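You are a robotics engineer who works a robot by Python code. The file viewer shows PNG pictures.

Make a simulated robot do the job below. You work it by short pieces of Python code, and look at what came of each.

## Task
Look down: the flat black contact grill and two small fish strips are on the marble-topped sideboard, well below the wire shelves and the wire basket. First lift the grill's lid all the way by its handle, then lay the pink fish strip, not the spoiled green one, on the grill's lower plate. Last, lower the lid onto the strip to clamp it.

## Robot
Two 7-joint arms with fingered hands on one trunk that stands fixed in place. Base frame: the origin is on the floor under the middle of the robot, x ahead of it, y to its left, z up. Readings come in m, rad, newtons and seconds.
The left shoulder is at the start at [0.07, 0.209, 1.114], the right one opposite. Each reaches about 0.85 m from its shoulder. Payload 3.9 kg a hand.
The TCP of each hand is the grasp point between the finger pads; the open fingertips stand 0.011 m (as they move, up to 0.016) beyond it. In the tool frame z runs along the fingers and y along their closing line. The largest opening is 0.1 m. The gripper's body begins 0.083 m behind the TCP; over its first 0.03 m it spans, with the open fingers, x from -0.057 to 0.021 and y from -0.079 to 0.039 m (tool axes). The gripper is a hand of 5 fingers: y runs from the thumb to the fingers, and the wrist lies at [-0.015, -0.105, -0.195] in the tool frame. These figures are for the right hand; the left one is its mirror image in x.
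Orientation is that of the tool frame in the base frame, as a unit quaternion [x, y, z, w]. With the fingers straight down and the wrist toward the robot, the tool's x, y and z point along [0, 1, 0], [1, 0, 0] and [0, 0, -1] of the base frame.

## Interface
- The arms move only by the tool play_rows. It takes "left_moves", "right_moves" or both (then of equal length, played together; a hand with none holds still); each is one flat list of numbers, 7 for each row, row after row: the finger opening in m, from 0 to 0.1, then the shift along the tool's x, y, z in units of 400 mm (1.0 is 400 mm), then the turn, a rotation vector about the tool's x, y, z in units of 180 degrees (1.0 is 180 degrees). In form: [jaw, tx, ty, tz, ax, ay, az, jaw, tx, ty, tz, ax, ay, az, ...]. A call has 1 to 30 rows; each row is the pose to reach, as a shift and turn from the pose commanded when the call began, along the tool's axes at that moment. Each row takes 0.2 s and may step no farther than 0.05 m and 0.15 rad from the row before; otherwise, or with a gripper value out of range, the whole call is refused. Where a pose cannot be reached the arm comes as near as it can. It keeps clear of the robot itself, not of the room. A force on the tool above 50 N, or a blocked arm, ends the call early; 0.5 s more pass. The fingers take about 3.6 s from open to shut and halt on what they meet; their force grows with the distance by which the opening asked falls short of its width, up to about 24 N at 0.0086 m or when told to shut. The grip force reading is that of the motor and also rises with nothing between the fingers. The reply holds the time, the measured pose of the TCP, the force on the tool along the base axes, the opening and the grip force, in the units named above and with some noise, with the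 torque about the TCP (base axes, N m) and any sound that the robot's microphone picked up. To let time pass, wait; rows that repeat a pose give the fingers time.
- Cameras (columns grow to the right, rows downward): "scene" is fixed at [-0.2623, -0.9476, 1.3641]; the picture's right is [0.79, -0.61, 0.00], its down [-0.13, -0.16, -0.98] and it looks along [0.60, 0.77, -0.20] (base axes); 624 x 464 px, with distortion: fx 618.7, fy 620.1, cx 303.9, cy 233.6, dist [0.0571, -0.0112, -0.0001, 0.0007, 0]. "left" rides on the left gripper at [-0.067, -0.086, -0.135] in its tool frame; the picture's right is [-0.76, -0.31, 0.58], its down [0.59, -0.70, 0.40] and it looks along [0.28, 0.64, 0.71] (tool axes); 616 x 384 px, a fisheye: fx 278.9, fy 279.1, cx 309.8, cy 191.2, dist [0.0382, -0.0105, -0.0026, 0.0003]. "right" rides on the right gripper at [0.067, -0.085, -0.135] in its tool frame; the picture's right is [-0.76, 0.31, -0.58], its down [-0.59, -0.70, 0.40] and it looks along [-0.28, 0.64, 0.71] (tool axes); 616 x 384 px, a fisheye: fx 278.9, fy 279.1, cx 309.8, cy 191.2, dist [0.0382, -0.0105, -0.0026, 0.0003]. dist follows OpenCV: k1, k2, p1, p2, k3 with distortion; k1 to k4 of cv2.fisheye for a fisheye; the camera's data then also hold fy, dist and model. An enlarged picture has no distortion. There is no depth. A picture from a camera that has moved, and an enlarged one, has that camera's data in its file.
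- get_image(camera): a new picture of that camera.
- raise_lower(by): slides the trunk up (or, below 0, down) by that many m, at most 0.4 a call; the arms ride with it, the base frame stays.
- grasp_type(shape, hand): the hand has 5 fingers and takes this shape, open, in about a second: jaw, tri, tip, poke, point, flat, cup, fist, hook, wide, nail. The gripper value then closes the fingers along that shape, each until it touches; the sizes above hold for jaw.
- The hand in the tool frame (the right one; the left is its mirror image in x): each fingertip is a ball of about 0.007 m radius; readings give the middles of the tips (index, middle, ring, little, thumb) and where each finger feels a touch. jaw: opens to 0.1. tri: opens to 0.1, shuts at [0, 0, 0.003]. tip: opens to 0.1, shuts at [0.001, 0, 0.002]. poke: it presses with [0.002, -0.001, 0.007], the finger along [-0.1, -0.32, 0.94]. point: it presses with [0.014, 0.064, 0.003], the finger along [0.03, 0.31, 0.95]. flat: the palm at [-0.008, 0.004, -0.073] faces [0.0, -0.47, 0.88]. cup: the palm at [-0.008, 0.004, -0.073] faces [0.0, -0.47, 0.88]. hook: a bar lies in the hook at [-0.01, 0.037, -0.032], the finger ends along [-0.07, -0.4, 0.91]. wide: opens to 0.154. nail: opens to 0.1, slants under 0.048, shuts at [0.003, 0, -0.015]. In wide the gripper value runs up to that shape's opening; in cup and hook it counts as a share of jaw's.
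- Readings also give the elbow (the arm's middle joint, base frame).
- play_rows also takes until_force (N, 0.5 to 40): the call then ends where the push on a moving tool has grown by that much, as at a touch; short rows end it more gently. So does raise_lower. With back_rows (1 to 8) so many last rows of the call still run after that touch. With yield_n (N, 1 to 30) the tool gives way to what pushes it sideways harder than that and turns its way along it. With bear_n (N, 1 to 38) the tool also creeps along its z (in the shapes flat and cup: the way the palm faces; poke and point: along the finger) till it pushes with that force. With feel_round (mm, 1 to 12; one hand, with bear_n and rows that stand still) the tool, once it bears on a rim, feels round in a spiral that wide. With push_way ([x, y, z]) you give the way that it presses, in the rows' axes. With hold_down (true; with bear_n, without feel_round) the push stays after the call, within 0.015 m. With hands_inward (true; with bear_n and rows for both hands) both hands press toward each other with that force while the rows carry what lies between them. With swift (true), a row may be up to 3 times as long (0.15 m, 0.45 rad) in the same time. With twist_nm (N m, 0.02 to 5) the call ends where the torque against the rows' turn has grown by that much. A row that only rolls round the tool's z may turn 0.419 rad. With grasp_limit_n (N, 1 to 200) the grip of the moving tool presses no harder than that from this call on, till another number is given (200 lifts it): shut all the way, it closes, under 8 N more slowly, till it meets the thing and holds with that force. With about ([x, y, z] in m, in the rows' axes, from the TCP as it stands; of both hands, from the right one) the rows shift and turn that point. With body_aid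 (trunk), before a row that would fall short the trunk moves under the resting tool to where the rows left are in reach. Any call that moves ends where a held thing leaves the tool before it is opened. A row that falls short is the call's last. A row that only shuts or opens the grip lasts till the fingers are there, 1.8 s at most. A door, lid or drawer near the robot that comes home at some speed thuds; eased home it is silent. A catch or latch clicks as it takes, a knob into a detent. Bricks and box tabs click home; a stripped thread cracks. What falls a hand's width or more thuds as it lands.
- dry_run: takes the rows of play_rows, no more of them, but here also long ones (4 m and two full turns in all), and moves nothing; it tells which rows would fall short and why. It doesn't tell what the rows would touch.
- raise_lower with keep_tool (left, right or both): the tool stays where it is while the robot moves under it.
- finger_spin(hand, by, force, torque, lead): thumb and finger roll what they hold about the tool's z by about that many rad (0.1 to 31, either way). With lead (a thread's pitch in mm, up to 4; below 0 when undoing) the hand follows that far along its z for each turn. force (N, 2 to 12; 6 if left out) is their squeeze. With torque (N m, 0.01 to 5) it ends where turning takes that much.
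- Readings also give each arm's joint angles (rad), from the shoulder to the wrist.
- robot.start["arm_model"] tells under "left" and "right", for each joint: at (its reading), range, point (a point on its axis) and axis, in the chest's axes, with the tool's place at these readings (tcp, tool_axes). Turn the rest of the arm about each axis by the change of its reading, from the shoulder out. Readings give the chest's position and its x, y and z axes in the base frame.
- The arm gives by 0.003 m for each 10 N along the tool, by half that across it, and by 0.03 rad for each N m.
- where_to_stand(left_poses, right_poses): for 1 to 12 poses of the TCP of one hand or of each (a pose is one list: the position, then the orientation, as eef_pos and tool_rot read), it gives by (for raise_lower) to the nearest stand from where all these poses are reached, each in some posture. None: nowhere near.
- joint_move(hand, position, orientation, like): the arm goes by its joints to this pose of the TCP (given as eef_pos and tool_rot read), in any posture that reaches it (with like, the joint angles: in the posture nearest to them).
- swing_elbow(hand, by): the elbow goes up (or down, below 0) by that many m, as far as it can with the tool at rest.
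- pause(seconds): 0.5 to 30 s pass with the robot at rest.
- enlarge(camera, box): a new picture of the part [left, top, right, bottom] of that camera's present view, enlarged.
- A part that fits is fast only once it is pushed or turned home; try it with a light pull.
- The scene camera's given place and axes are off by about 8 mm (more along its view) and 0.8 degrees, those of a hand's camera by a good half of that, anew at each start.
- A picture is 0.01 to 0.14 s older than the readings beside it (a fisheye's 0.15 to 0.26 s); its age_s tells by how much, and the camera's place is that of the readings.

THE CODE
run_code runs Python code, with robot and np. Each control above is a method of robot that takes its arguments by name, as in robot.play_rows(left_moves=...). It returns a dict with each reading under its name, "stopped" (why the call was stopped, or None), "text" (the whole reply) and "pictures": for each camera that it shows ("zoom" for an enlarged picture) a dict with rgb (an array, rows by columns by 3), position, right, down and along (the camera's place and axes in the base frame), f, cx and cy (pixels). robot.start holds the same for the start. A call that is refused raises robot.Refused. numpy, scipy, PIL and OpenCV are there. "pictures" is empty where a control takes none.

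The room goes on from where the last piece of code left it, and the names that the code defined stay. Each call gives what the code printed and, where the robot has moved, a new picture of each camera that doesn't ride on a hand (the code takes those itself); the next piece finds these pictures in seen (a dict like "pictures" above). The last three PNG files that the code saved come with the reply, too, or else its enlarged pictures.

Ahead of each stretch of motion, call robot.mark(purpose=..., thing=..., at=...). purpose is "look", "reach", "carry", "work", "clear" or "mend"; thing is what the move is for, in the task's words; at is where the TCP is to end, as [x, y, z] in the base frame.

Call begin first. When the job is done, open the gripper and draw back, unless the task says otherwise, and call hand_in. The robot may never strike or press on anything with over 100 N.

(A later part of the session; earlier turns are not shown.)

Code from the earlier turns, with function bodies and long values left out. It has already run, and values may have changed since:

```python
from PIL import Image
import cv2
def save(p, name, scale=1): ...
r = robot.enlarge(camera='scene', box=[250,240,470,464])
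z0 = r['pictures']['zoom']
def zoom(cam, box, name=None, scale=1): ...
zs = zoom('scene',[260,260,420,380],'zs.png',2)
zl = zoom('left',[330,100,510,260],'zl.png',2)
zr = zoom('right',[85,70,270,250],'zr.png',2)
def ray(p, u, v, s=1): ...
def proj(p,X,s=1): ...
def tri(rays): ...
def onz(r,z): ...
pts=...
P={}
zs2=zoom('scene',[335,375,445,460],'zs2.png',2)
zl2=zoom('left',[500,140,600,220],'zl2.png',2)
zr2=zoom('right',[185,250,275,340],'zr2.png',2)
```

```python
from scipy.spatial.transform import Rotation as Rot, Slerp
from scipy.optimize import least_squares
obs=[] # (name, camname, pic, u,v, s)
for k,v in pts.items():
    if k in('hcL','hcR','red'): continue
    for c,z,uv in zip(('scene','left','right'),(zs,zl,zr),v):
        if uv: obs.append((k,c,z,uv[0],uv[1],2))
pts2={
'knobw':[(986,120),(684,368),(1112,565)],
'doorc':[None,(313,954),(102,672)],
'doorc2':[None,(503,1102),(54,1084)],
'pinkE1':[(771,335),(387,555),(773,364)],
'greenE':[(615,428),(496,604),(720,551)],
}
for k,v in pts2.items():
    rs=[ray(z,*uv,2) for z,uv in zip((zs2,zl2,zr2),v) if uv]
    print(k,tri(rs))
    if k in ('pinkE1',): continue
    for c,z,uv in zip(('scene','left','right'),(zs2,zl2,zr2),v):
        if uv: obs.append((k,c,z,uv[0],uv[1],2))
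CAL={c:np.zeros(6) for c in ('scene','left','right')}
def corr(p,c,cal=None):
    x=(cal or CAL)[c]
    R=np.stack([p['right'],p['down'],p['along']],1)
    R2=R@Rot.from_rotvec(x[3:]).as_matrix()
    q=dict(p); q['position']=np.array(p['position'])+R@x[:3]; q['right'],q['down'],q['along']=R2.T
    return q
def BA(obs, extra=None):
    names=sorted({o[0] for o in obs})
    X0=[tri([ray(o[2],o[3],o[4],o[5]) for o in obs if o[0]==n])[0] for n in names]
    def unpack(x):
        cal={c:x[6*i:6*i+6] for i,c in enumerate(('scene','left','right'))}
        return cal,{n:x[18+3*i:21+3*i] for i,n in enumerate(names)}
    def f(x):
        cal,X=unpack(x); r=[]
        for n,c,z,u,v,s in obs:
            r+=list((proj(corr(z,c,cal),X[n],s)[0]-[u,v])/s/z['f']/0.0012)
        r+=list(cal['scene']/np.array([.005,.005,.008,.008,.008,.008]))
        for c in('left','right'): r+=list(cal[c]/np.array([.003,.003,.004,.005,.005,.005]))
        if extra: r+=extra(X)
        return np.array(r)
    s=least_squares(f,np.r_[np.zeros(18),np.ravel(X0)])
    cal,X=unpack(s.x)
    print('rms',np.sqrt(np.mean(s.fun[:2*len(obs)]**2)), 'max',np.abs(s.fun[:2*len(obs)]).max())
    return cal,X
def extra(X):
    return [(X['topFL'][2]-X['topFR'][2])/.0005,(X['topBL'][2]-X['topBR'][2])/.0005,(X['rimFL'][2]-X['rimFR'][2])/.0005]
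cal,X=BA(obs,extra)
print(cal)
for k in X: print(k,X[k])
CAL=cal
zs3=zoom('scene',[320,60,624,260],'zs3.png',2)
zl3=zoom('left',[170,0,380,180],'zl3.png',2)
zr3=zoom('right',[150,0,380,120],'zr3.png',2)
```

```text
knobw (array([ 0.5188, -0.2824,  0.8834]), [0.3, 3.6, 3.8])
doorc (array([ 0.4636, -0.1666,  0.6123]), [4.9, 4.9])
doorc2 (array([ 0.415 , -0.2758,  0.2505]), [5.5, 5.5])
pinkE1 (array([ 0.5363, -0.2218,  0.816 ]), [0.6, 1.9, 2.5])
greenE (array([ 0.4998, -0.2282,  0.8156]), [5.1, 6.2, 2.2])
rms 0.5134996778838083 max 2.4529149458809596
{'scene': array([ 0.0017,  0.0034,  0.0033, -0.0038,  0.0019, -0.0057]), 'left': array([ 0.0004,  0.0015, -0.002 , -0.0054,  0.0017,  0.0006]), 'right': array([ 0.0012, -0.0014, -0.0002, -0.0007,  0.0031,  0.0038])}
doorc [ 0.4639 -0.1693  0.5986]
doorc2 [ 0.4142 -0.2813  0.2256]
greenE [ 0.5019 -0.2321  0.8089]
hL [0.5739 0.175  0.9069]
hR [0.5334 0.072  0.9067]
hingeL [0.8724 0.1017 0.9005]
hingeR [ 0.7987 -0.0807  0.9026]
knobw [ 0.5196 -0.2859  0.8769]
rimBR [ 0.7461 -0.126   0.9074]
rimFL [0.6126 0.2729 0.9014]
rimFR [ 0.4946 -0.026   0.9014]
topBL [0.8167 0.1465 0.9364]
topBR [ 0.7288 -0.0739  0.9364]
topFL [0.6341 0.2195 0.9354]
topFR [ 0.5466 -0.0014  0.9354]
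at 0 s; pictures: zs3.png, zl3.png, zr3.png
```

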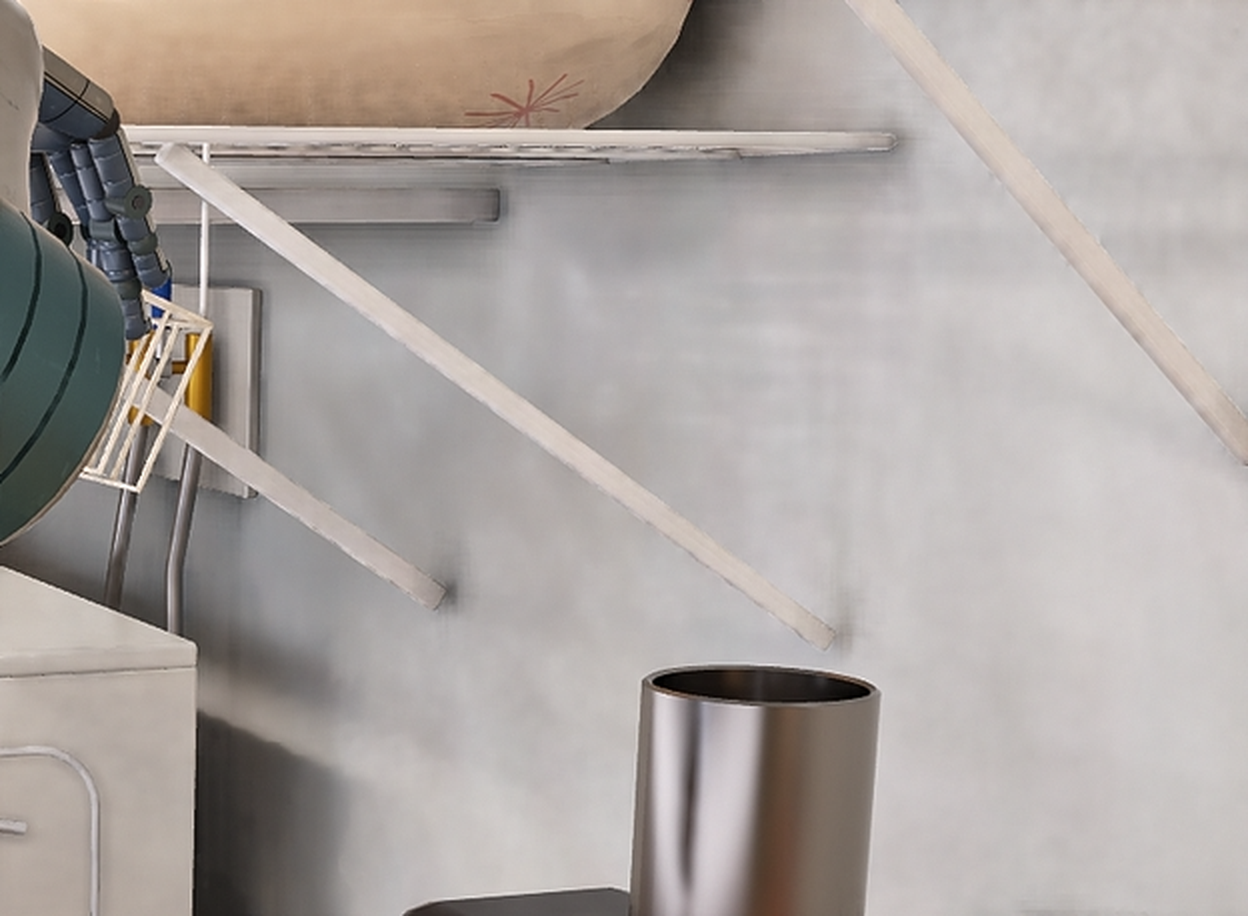

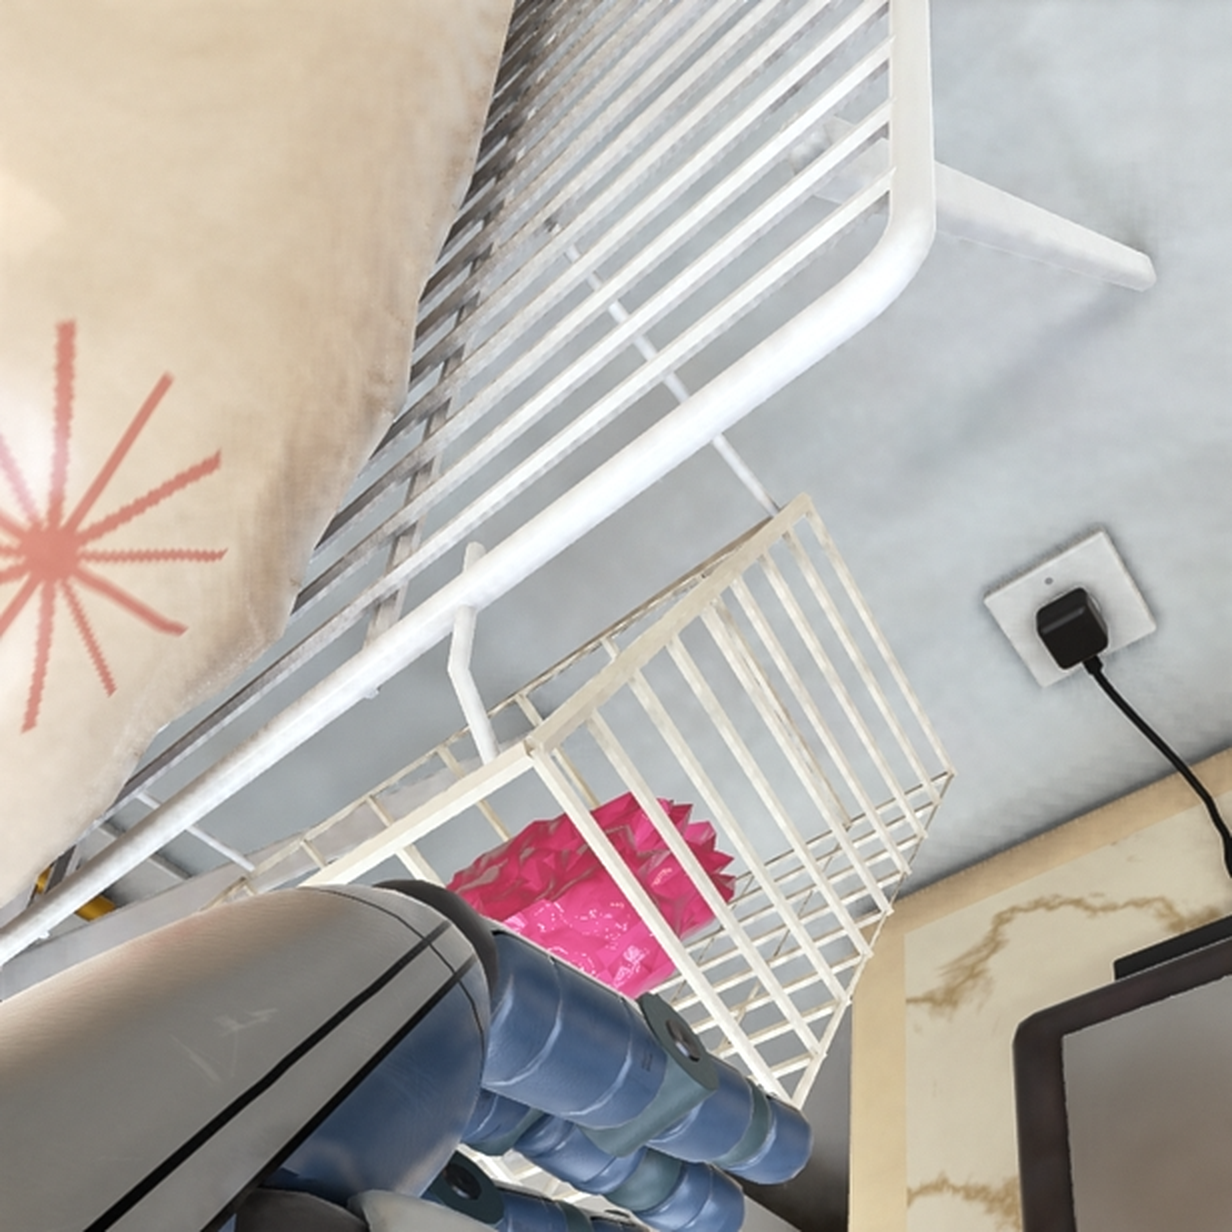

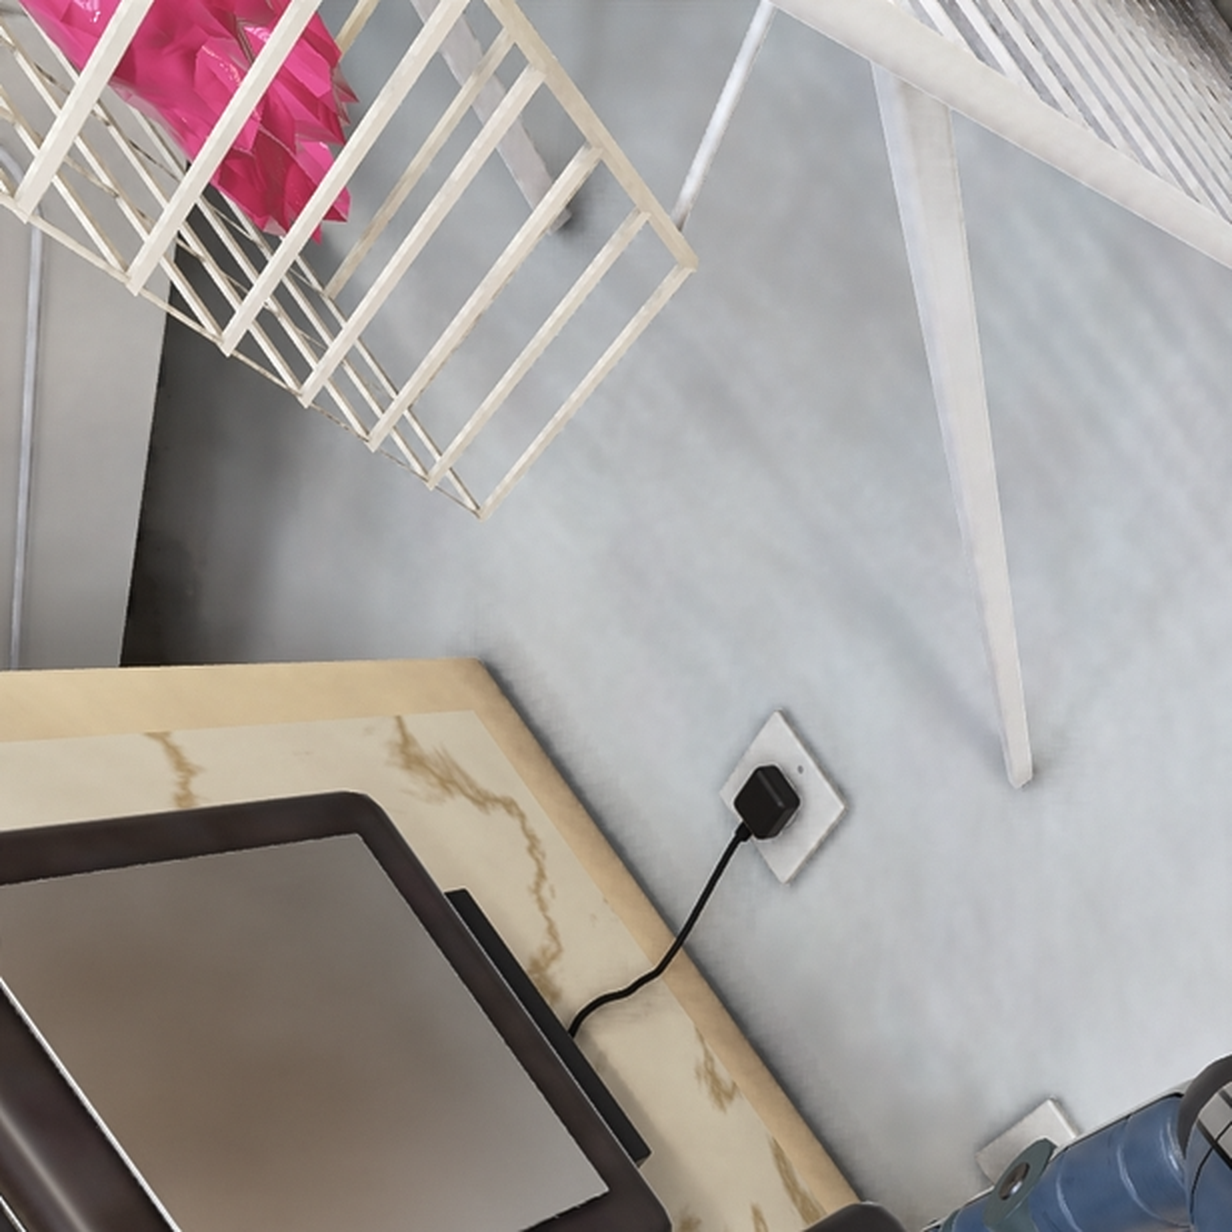

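```python
pts3={
'baskTB':[(211,324),(806,496),(695,264)],
'baskBB':[(137,489),(952,773),(481,516)],
'strutW':[(828,640),(1148,275),(1020,780)],
'sockTR':[None,(1103,528),(847,806)],
'sockTL':[None,(984,598),(779,709)],
'sockBR':[None,(1156,626),(786,883)],
'sockBL':[None,(1043,687),(720,792)],
}
for k,v in pts3.items():
    for c,z,uv in zip(('scene','left','right'),(zs3,zl3,zr3),v):
        if uv: obs.append((k,c,z,uv[0],uv[1],2))
obs=[o for o in obs if o[0]!='greenE']
cal,X=BA(obs,extra)
print(cal)
for k in X: print(k,X[k])
CAL=cal
zr4=zoom('right',[100,0,400,60],'zr4.png',2)
zl4=zoom('left',[440,0,616,170],'zl4.png',2)
zs4=zoom('scene',[390,190,624,464],'zs4.png',2)
```

```text
rms 0.30443382076433734 max 0.8153216564359639
{'scene': array([ 0.0031,  0.0041,  0.0045, -0.0055,  0.0031,  0.0041]), 'left': array([ 0.0001,  0.0018, -0.0024, -0.0042,  0.0006,  0.0001]), 'right': array([ 0.0012, -0.0012, -0.0004, -0.    ,  0.0049,  0.004 ])}
baskBB [0.7046 0.0976 1.208 ]
baskTB [0.7428 0.0817 1.2964]
doorc [ 0.4665 -0.1713  0.5903]
doorc2 [ 0.4172 -0.2856  0.2094]
hL [0.5764 0.176  0.9033]
hR [0.5355 0.0723 0.9033]
hingeL [0.878  0.1023 0.8965]
hingeR [ 0.8035 -0.0817  0.8987]
knobw [ 0.5213 -0.2877  0.8737]
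rimBR [ 0.7504 -0.1274  0.9035]
rimFL [0.6154 0.2745 0.898 ]
rimFR [ 0.4963 -0.0263  0.898 ]
sockBL [1.1075 0.0372 0.9168]
sockBR [ 1.0811 -0.0409  0.915 ]
sockTL [1.1147 0.0361 0.9953]
sockTR [ 1.0777 -0.0413  0.9996]
strutW [ 1.047  -0.1141  1.1149]
topBL [0.8227 0.1479 0.9314]
topBR [ 0.7338 -0.075   0.9314]
topFL [0.6373 0.2211 0.9317]
topFR [ 0.5489 -0.0017  0.9317]
at 0 s; pictures: zr4.png, zl4.png, zs4.png
```

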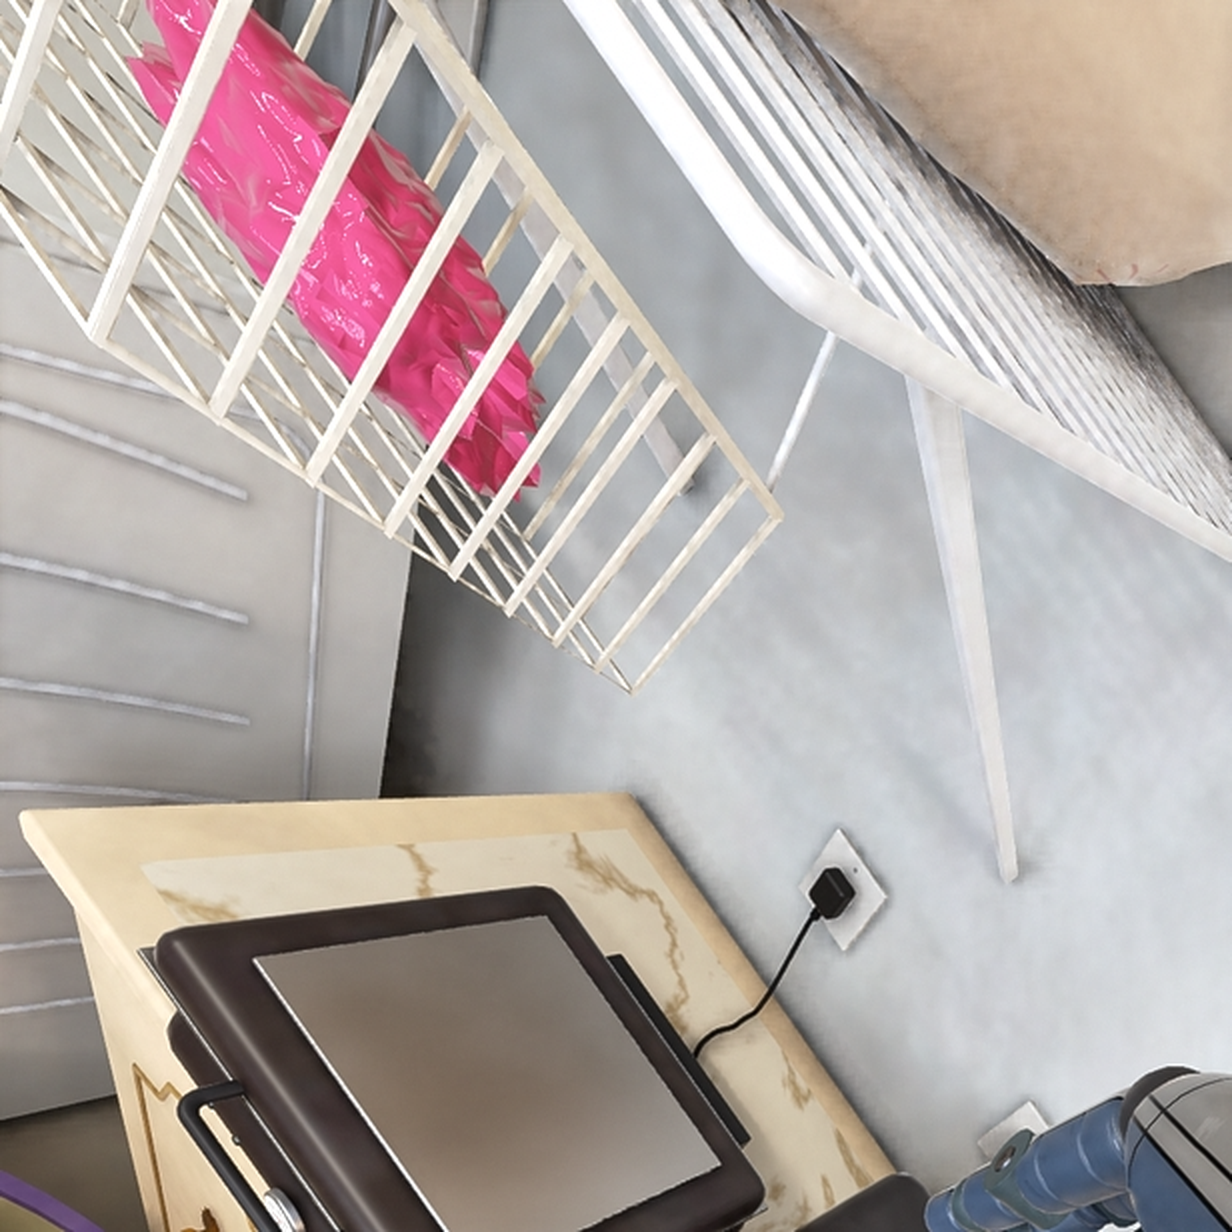

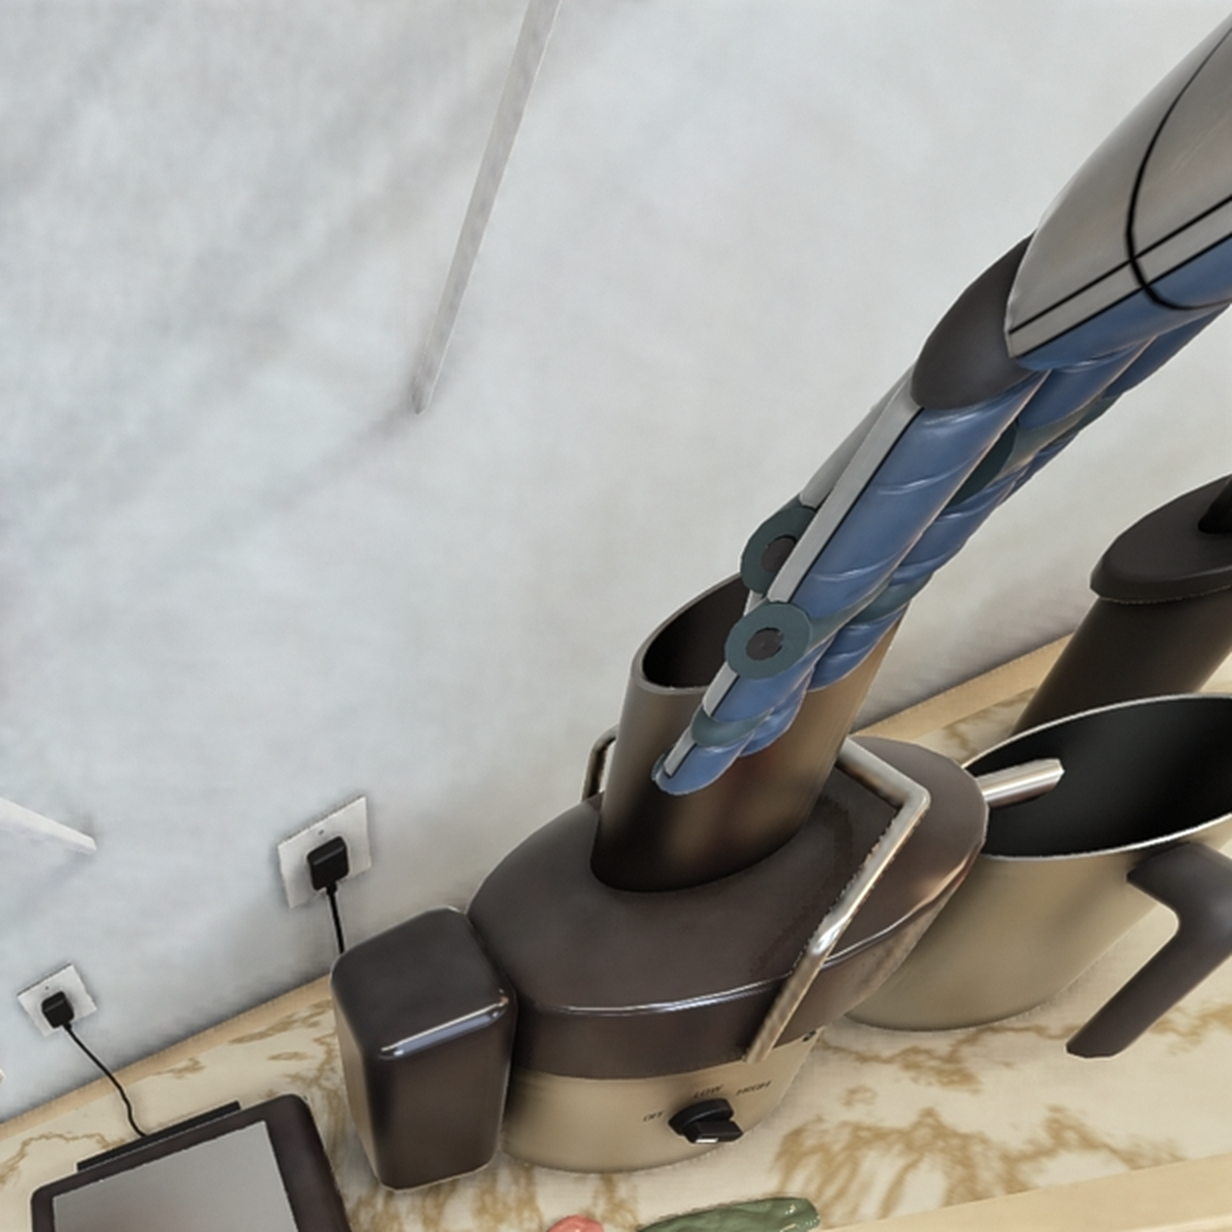

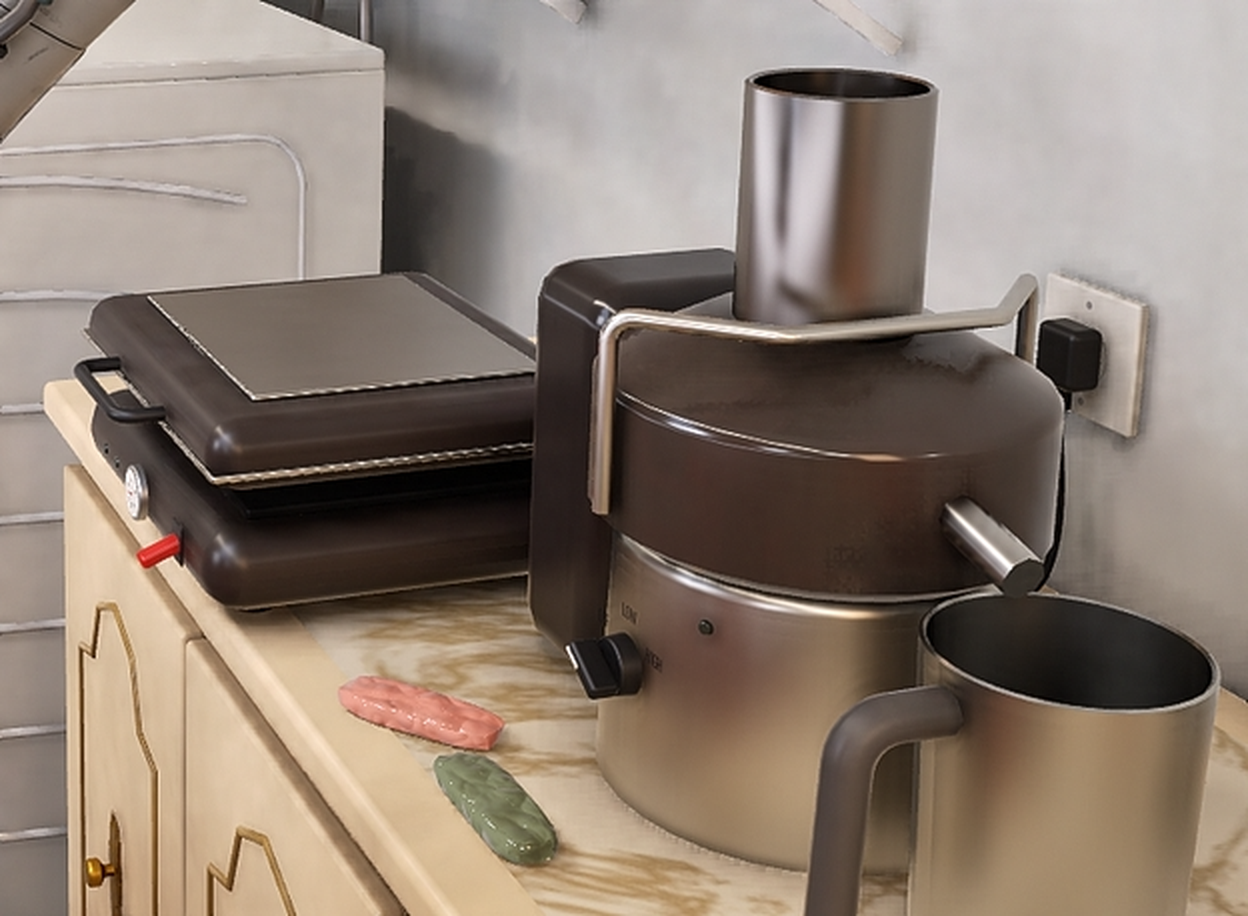

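```python
def T(*items):
    return tri([ray(corr(z,c),u,v,2) for c,z,u,v in items])
Q={}
Q['baskTF']=T(('left',zl3,532,748),('right',zr4,405,15))
Q['baskBF']=T(('left',zl3,797,1103),('right',zr4,97,342))
Q['shelfC']=T(('left',zl3,900,255),('right',zr4,800,288))
Q['barEnd']=T(('scene',zs4,598,512),('left',zl2,800,172))
Q['barTop']=T(('scene',zs4,615,322),('left',zl4,920,797))
Q['pulpTop']=T(('scene',zs4,545,290),('left',zl4,378,1052))
Q['pulpTop2']=T(('scene',zs4,603,308),('left',zl4,505,1005))
Q['pinkC']=T(('scene',zs2,500,285),('left',zl2,297,655),('right',zr2,530,352))
Q['pinkE1']=T(('scene',zs2,771,335),('left',zl2,387,555),('right',zr2,773,364))
Q['pinkE1b']=T(('scene',zs2,718,375),('left',zl2,431,575),('right',zr2,750,455))
Q['pinkE2b']=T(('scene',zs2,232,222),('right',zr2,293,338))
Q['greenC']=T(('scene',zs2,745,590),('left',zl2,730,580),('right',zr2,815,780))
Q['topcornerFL']=T(('scene',zs,65,338),('right',zr,2,141))
Q['marbleBL']=T(('left',zl3,905,932),('right',zr,958,169))
Q['edgeX']=T(('scene',zs2,400,352),('right',zr2,467,432))
Q['hcL']=T(('scene',zs,143,305),('left',zl,378,1013),('right',zr,255,615))
Q['hcR']=T(('scene',zs,222,408),('left',zl,660,974),('right',zr,420,843))
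Q['dial']=T(('scene',zs,258,586),('right',zr,402,790))
Q['red']=T(('scene',zs,280,738),('left',zl,812,1005),('right',zr,478,998))
gy=X['rimFL']-X['rimFR']; gy[2]=0; gy/=np.linalg.norm(gy); gz=np.array([0,0,1.]); gx=np.cross(gy,gz)
G=np.stack([gx,gy,gz],1); G0=(X['rimFL']+X['rimFR'])/2; G0[2]=0
print(G,G0,np.degrees(np.arctan2(gx[1],gx[0])))
tog=lambda p:(np.array(p)-G0)@G
fromg=lambda p:G0+np.array(p)@G.T
for k,(x,e) in Q.items(): print(k,x,e,tog(x))
for k,x in X.items(): print(k,x,tog(x))
print('shoulders',tog([.07,.209,1.114]),tog([.07,-.209,1.114]))
```

```text
[[ 0.9299  0.3679  0.    ]
 [-0.3679  0.9299  0.    ]
 [ 0.      0.      1.    ]] [0.5558 0.1241 0.    ] -21.586204656002746
baskTF [0.6178 0.1647 1.3574] [0.8, 0.8] [0.0427 0.0606 1.3574]
baskBF [0.5311 0.1619 1.2914] [0.9, 0.9] [-0.0369  0.0261  1.2914]
shelfC [0.5787 0.0431 1.3918] [0.6, 0.6] [ 0.0511 -0.0669  1.3918]
barEnd [ 0.5259 -0.2963  0.9552] [0.3, 0.3] [ 0.1268 -0.4019  0.9552]
barTop [ 0.5268 -0.3241  1.0818] [26.5, 26.5] [ 0.1379 -0.4274  1.0818]
pulpTop [ 0.6583 -0.1437  1.0168] [4.2, 4.2] [ 0.1938 -0.2113  1.0168]
pulpTop2 [ 0.6247 -0.2133  1.026 ] [1.2, 1.2] [ 0.1881 -0.2884  1.026 ]
pinkC [ 0.5198 -0.1814  0.8032] [0.4, 2.4, 2.6] [ 0.0789 -0.2973  0.8032]
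pinkE1 [ 0.5393 -0.2262  0.8054] [0.7, 2.8, 2.6] [ 0.1135 -0.3318  0.8054]
pinkE1b [ 0.5233 -0.2301  0.8049] [0.1, 0.1, 0.2] [ 0.1    -0.3413  0.8049]
pinkE2b [ 0.4973 -0.1374  0.8045] [0.3, 0.3] [ 0.0417 -0.2647  0.8045]
greenC [ 0.4775 -0.2784  0.8028] [0.7, 1.6, 2.1] [ 0.0752 -0.403   0.8028]
topcornerFL [0.7125 0.4608 0.7851] [1.8, 1.8] [0.0218 0.3707 0.7851]
marbleBL [1.1396 0.2294 0.7956] [0.6, 0.6] [0.5041 0.3127 0.7956]
edgeX [ 0.5007 -0.1779  0.7953] [0.6, 0.6] [ 0.0598 -0.3011  0.7953]
hcL [0.5485 0.1822 0.9035] [0.6, 0.9, 0.3] [-0.0282  0.0513  0.9035]
hcR [0.5092 0.0871 0.9056] [1.9, 0.7, 1.4] [-0.0297 -0.0515  0.9056]
dial [0.5503 0.1276 0.8288] [0.4, 0.4] [-0.0065  0.0012  0.8288]
red [0.499  0.0493 0.8205] [0.6, 0.6, 0.5] [-0.0254 -0.0904  0.8205]
baskBB [0.7046 0.0976 1.208 ] [0.148  0.0301 1.208 ]
baskTB [0.7428 0.0817 1.2964] [0.1894 0.0293 1.2964]
doorc [ 0.4665 -0.1713  0.5903] [ 0.0256 -0.3076  0.5903]
doorc2 [ 0.4172 -0.2856  0.2094] [ 0.0218 -0.4319  0.2094]
hL [0.5764 0.176  0.9033] [0.     0.0559 0.9033]
hR [0.5355 0.0723 0.9033] [ 0.0001 -0.0556  0.9033]
hingeL [0.878  0.1023 0.8965] [0.3076 0.0983 0.8965]
hingeR [ 0.8035 -0.0817  0.8987] [ 0.306  -0.1003  0.8987]
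knobw [ 0.5213 -0.2877  0.8737] [ 0.1194 -0.3956  0.8737]
rimBR [ 0.7504 -0.1274  0.9035] [ 0.2734 -0.1623  0.9035]
rimFL [0.6154 0.2745 0.898 ] [-0.      0.1617  0.898 ]
rimFR [ 0.4963 -0.0263  0.898 ] [-0.     -0.1617  0.898 ]
sockBL [1.1075 0.0372 0.9168] [0.545  0.1221 0.9168]
sockBR [ 1.0811 -0.0409  0.915 ] [0.5491 0.0398 0.915 ]
sockTL [1.1147 0.0361 0.9953] [0.5521 0.1239 0.9953]
sockTR [ 1.0777 -0.0413  0.9996] [0.5461 0.0382 0.9996]
strutW [ 1.047  -0.1141  1.1149] [ 0.5443 -0.0408  1.1149]
topBL [0.8227 0.1479 0.9314] [0.2394 0.1203 0.9314]
topBR [ 0.7338 -0.075   0.9314] [ 0.2387 -0.1197  0.9314]
topFL [0.6373 0.2211 0.9317] [0.0401 0.1202 0.9317]
topFR [ 0.5489 -0.0017  0.9317] [ 0.0398 -0.1195  0.9317]
shoulders [-0.483  -0.0998  1.114 ] [-0.3292 -0.4885  1.114 ]
at 0 s; pictures: none, as the robot has not moved
```

```python
za=zoom('scene',[160,0,300,120],'za.png',2)
zb=zoom('right',[200,90,270,200],'zb.png',2)
zc=zoom('scene',[0,0,400,300],'zc.png',2)
```

```text
at 0 s; pictures: za.png, zb.png, zc.png
```

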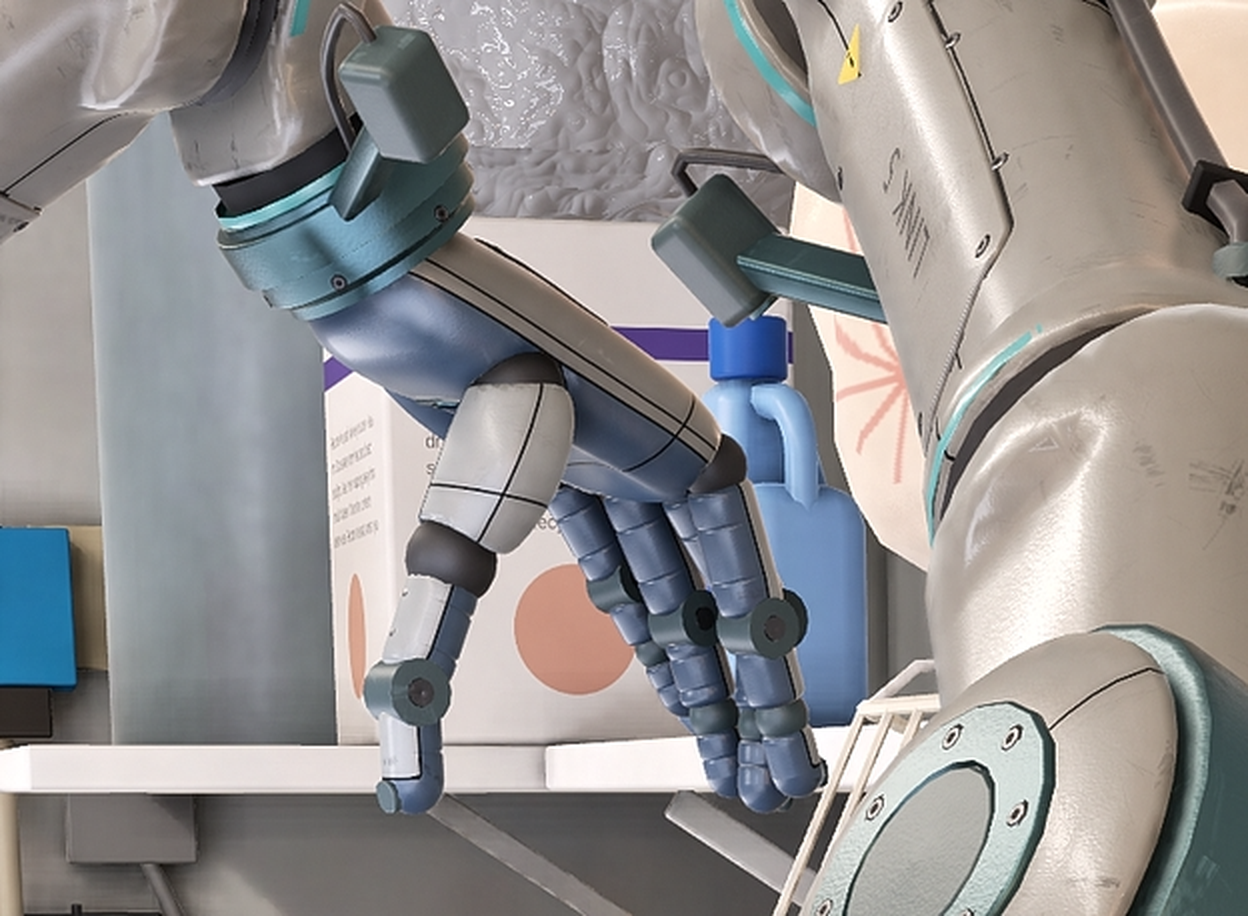

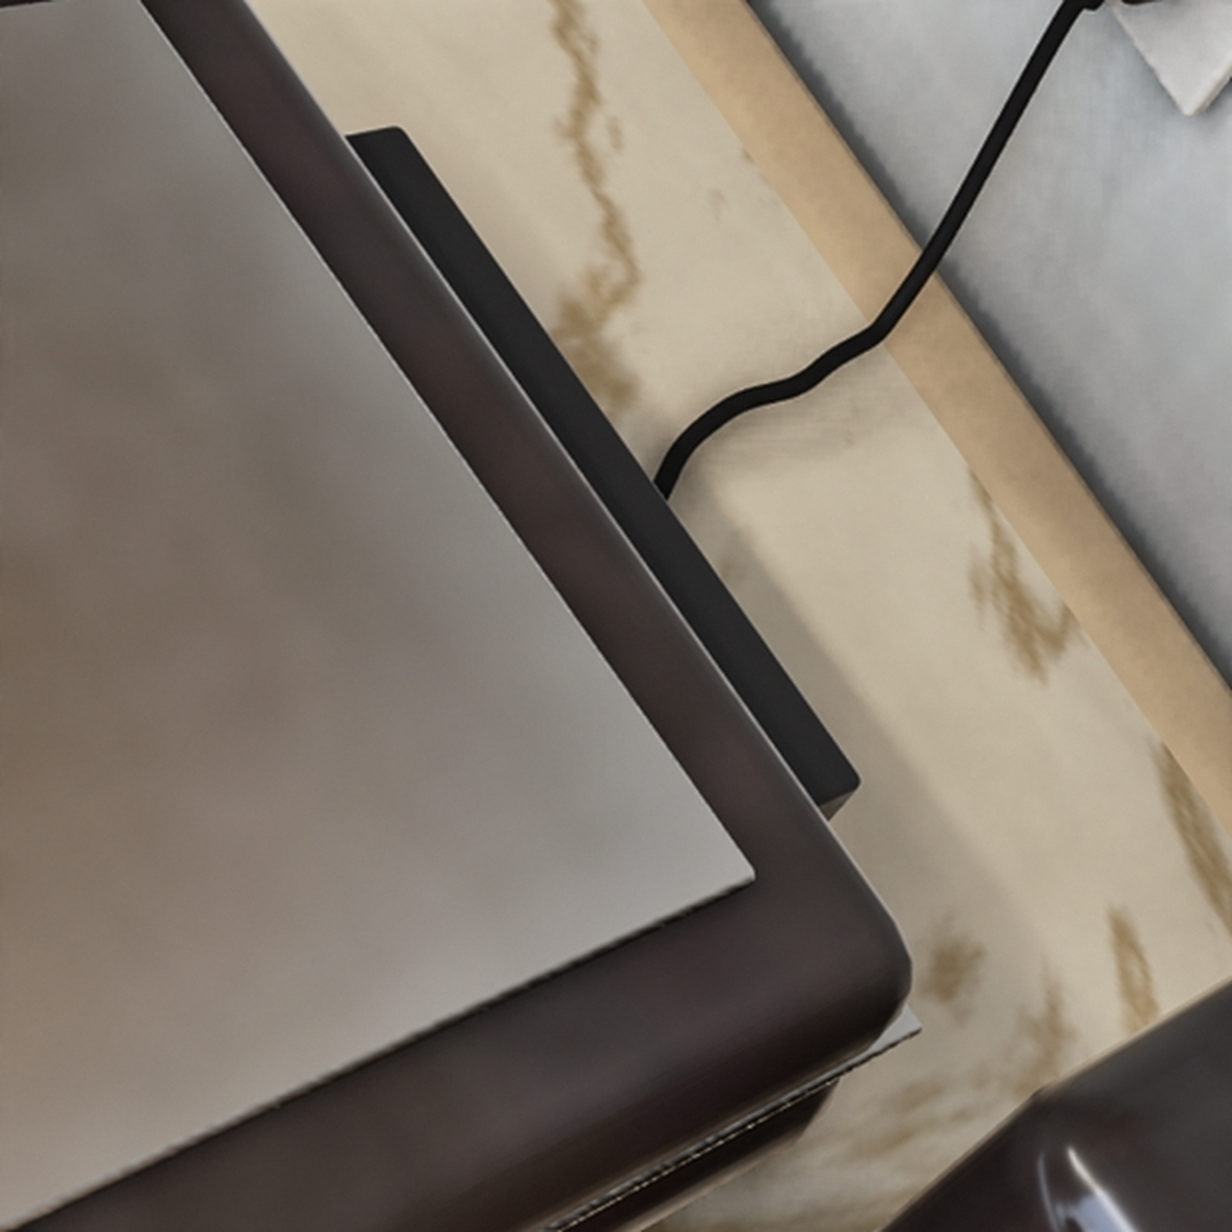

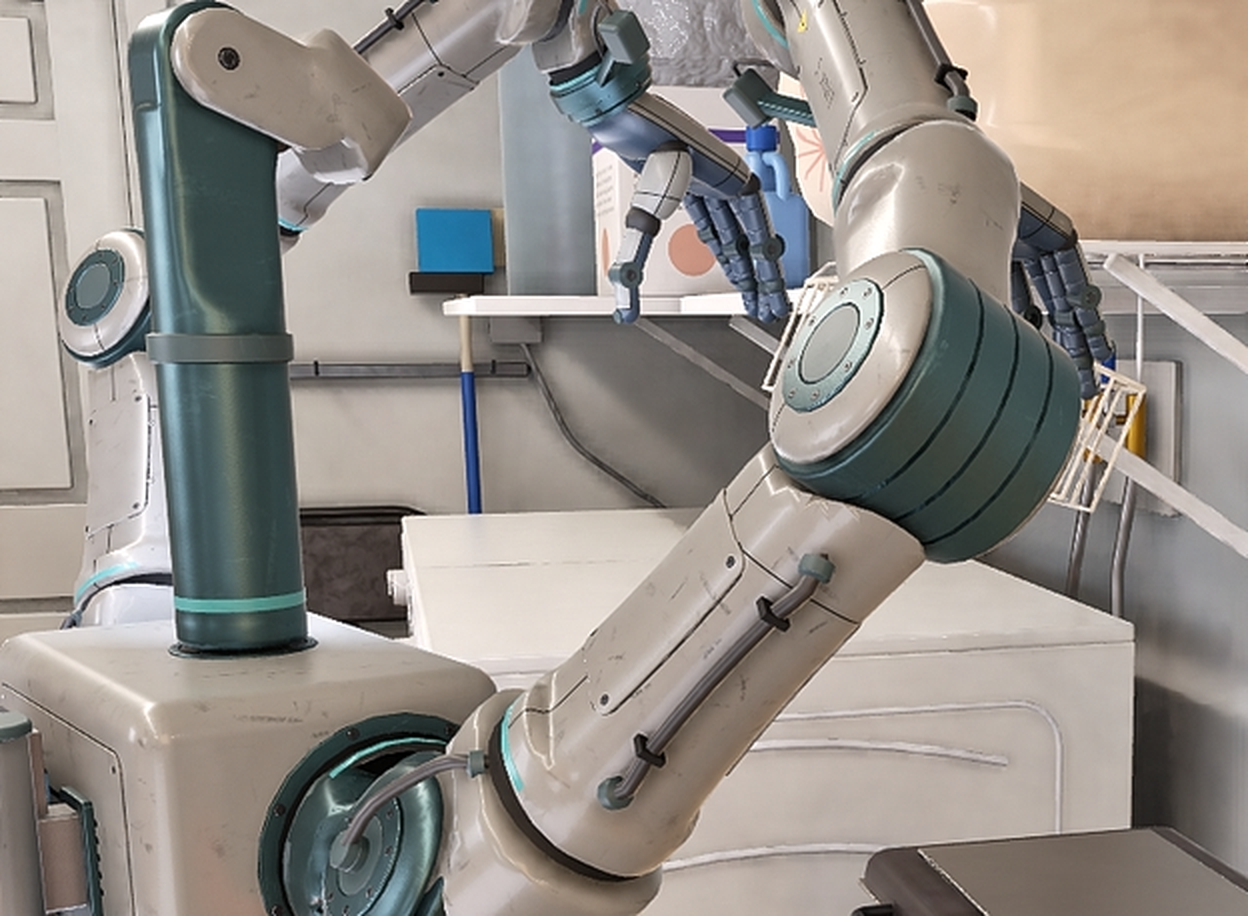

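```python
AM=robot.start['arm_model']
def fk(q,hand='right',chest=np.array([0,0,1.114])):
    m=AM[hand]; R=np.eye(3); t=np.zeros(3); ps=[]; ax=[]
    for i in range(7):
        a=np.array(m['axis'][i]); a/=np.linalg.norm(a); p=np.array(m['point'][i])
        ps.append(R@p+t+chest); ax.append(R@a)
        Ri=Rot.from_rotvec(a*(q[i]-m['at'][i])).as_matrix()
        t=R@(p-Ri@p)+t; R=R@Ri
    return R@np.array(m['tcp'])+t+chest, R@np.array(m['tool_axes']).T, np.array(ps), np.array(ax)
def ik(p,R,q0,hand='right',chest=np.array([0,0,1.114]),w=0.002):
    lo,hi=np.array(AM[hand]['range']).T
    q0=np.clip(q0,lo+1e-3,hi-1e-3)
    def f(q):
        P_,R_,_,_=fk(q,hand,chest)
        return np.r_[P_-p,0.3*Rot.from_matrix(R.T@R_).as_rotvec(),w*(q-q0)]
    s=least_squares(f,q0,bounds=(lo,hi),max_nfev=60)
    return s.x,np.linalg.norm(s.fun[:3]),np.linalg.norm(s.fun[3:6])/0.3
q0=np.array(robot.start['right_joint angles'])
p,R,ps,ax=fk(q0)
print(p,R); print((ps-p)@R); print(ax@R)
def Rh(pitch,yaw):
    R0=np.stack([[0,1,0],[0,0,1],[1,0,0]],1).astype(float) # x=gy,y=up,z=gx
    return G@Rot.from_euler('y',pitch,degrees=True).as_matrix()@R0@Rot.from_euler('y',yaw,degrees=True).as_matrix()
HG=np.array([0.285,0,0.89]); BAR=np.array([-0.030,0,0.904])
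def barpos(th,y=-0.015):
    g=HG+Rot.from_euler('y',th,degrees=True).apply(BAR-HG); g[1]=y
    return fromg(g)
pose=lambda p,R:list(map(float,np.r_[p,Rot.from_matrix(R).as_quat()]))
for th in (0,80,90,100,110):
    print('th',th,barpos(th))
    for yaw in (0,15,30):
        out=[]
        for pitch in (-15,0,15,30,45,60):
            r=robot.where_to_stand(right_poses=[pose(barpos(th),Rh(pitch,yaw))])
            out.append(r.get('by'))
        print('  yaw',yaw,out)
print(r)
```

```text
[ 0.4159 -0.1202  1.3122] [[-0.0303  0.9996 -0.0027]
 [ 0.9996  0.0303  0.0032]
 [ 0.0033 -0.0025 -1.    ]]
[[-0.0095 -0.3458  0.1991]
 [-0.0786 -0.3479  0.1989]
 [-0.1385 -0.3215  0.1423]
 [-0.2569 -0.2473 -0.0061]
 [-0.1921 -0.1949 -0.0807]
 [-0.015  -0.1052 -0.195 ]
 [-0.015  -0.0721 -0.1511]]
[[-0.9996 -0.0303 -0.0032]
 [-0.0285  0.8934  0.4483]
 [-0.6921  0.306  -0.6538]
 [ 0.1038 -0.8541 -0.5096]
 [ 0.7731  0.3916 -0.4989]
 [ 0.856   0.1965  0.4782]
 [ 0.      0.6018  0.7986]]
th 0 [0.5224 0.1212 0.904 ]
  yaw 0 [-0.2, -0.2, -0.1, 0.0, 0.0, 0.0]
  yaw 15 [-0.1, -0.1, 0.0, 0.0, 0.0, 0.0]
  yaw 30 [-0.1, 0.0, 0.0, 0.0, 0.0, 0.0]
th 80 [0.7773 0.0203 1.2026]
  yaw 0 [None, 0.0, 0.0, 0.0, None, None]
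  yaw 15 [0.0, 0.0, 0.0, 0.0, 0.0, None]
  yaw 30 [0.0, 0.0, 0.0, 0.0, 0.0, 0.0]
th 90 [0.8284 0.0001 1.205 ]
  yaw 0 [None, None, None, None, None, None]
  yaw 15 [None, None, 0.0, 0.0, None, None]
  yaw 30 [None, 0.0, 0.0, 0.0, 0.0, None]
th 100 [ 0.879  -0.0199  1.1978]
  yaw 0 [None, None, None, None, None, None]
  yaw 15 [None, None, None, None, None, None]
  yaw 30 [None, None, None, None, None, None]
th 110 [ 0.9278 -0.0392  1.1812]
  yaw 0 [None, None, None, None, None, None]
  yaw 15 [None, None, None, None, None, None]
  yaw 30 [None, None, None, None, None, None]
{'stopped': None, 'text': 'by: None', 'by': None, 'pictures': {}}
at 0 s; pictures: scene
```

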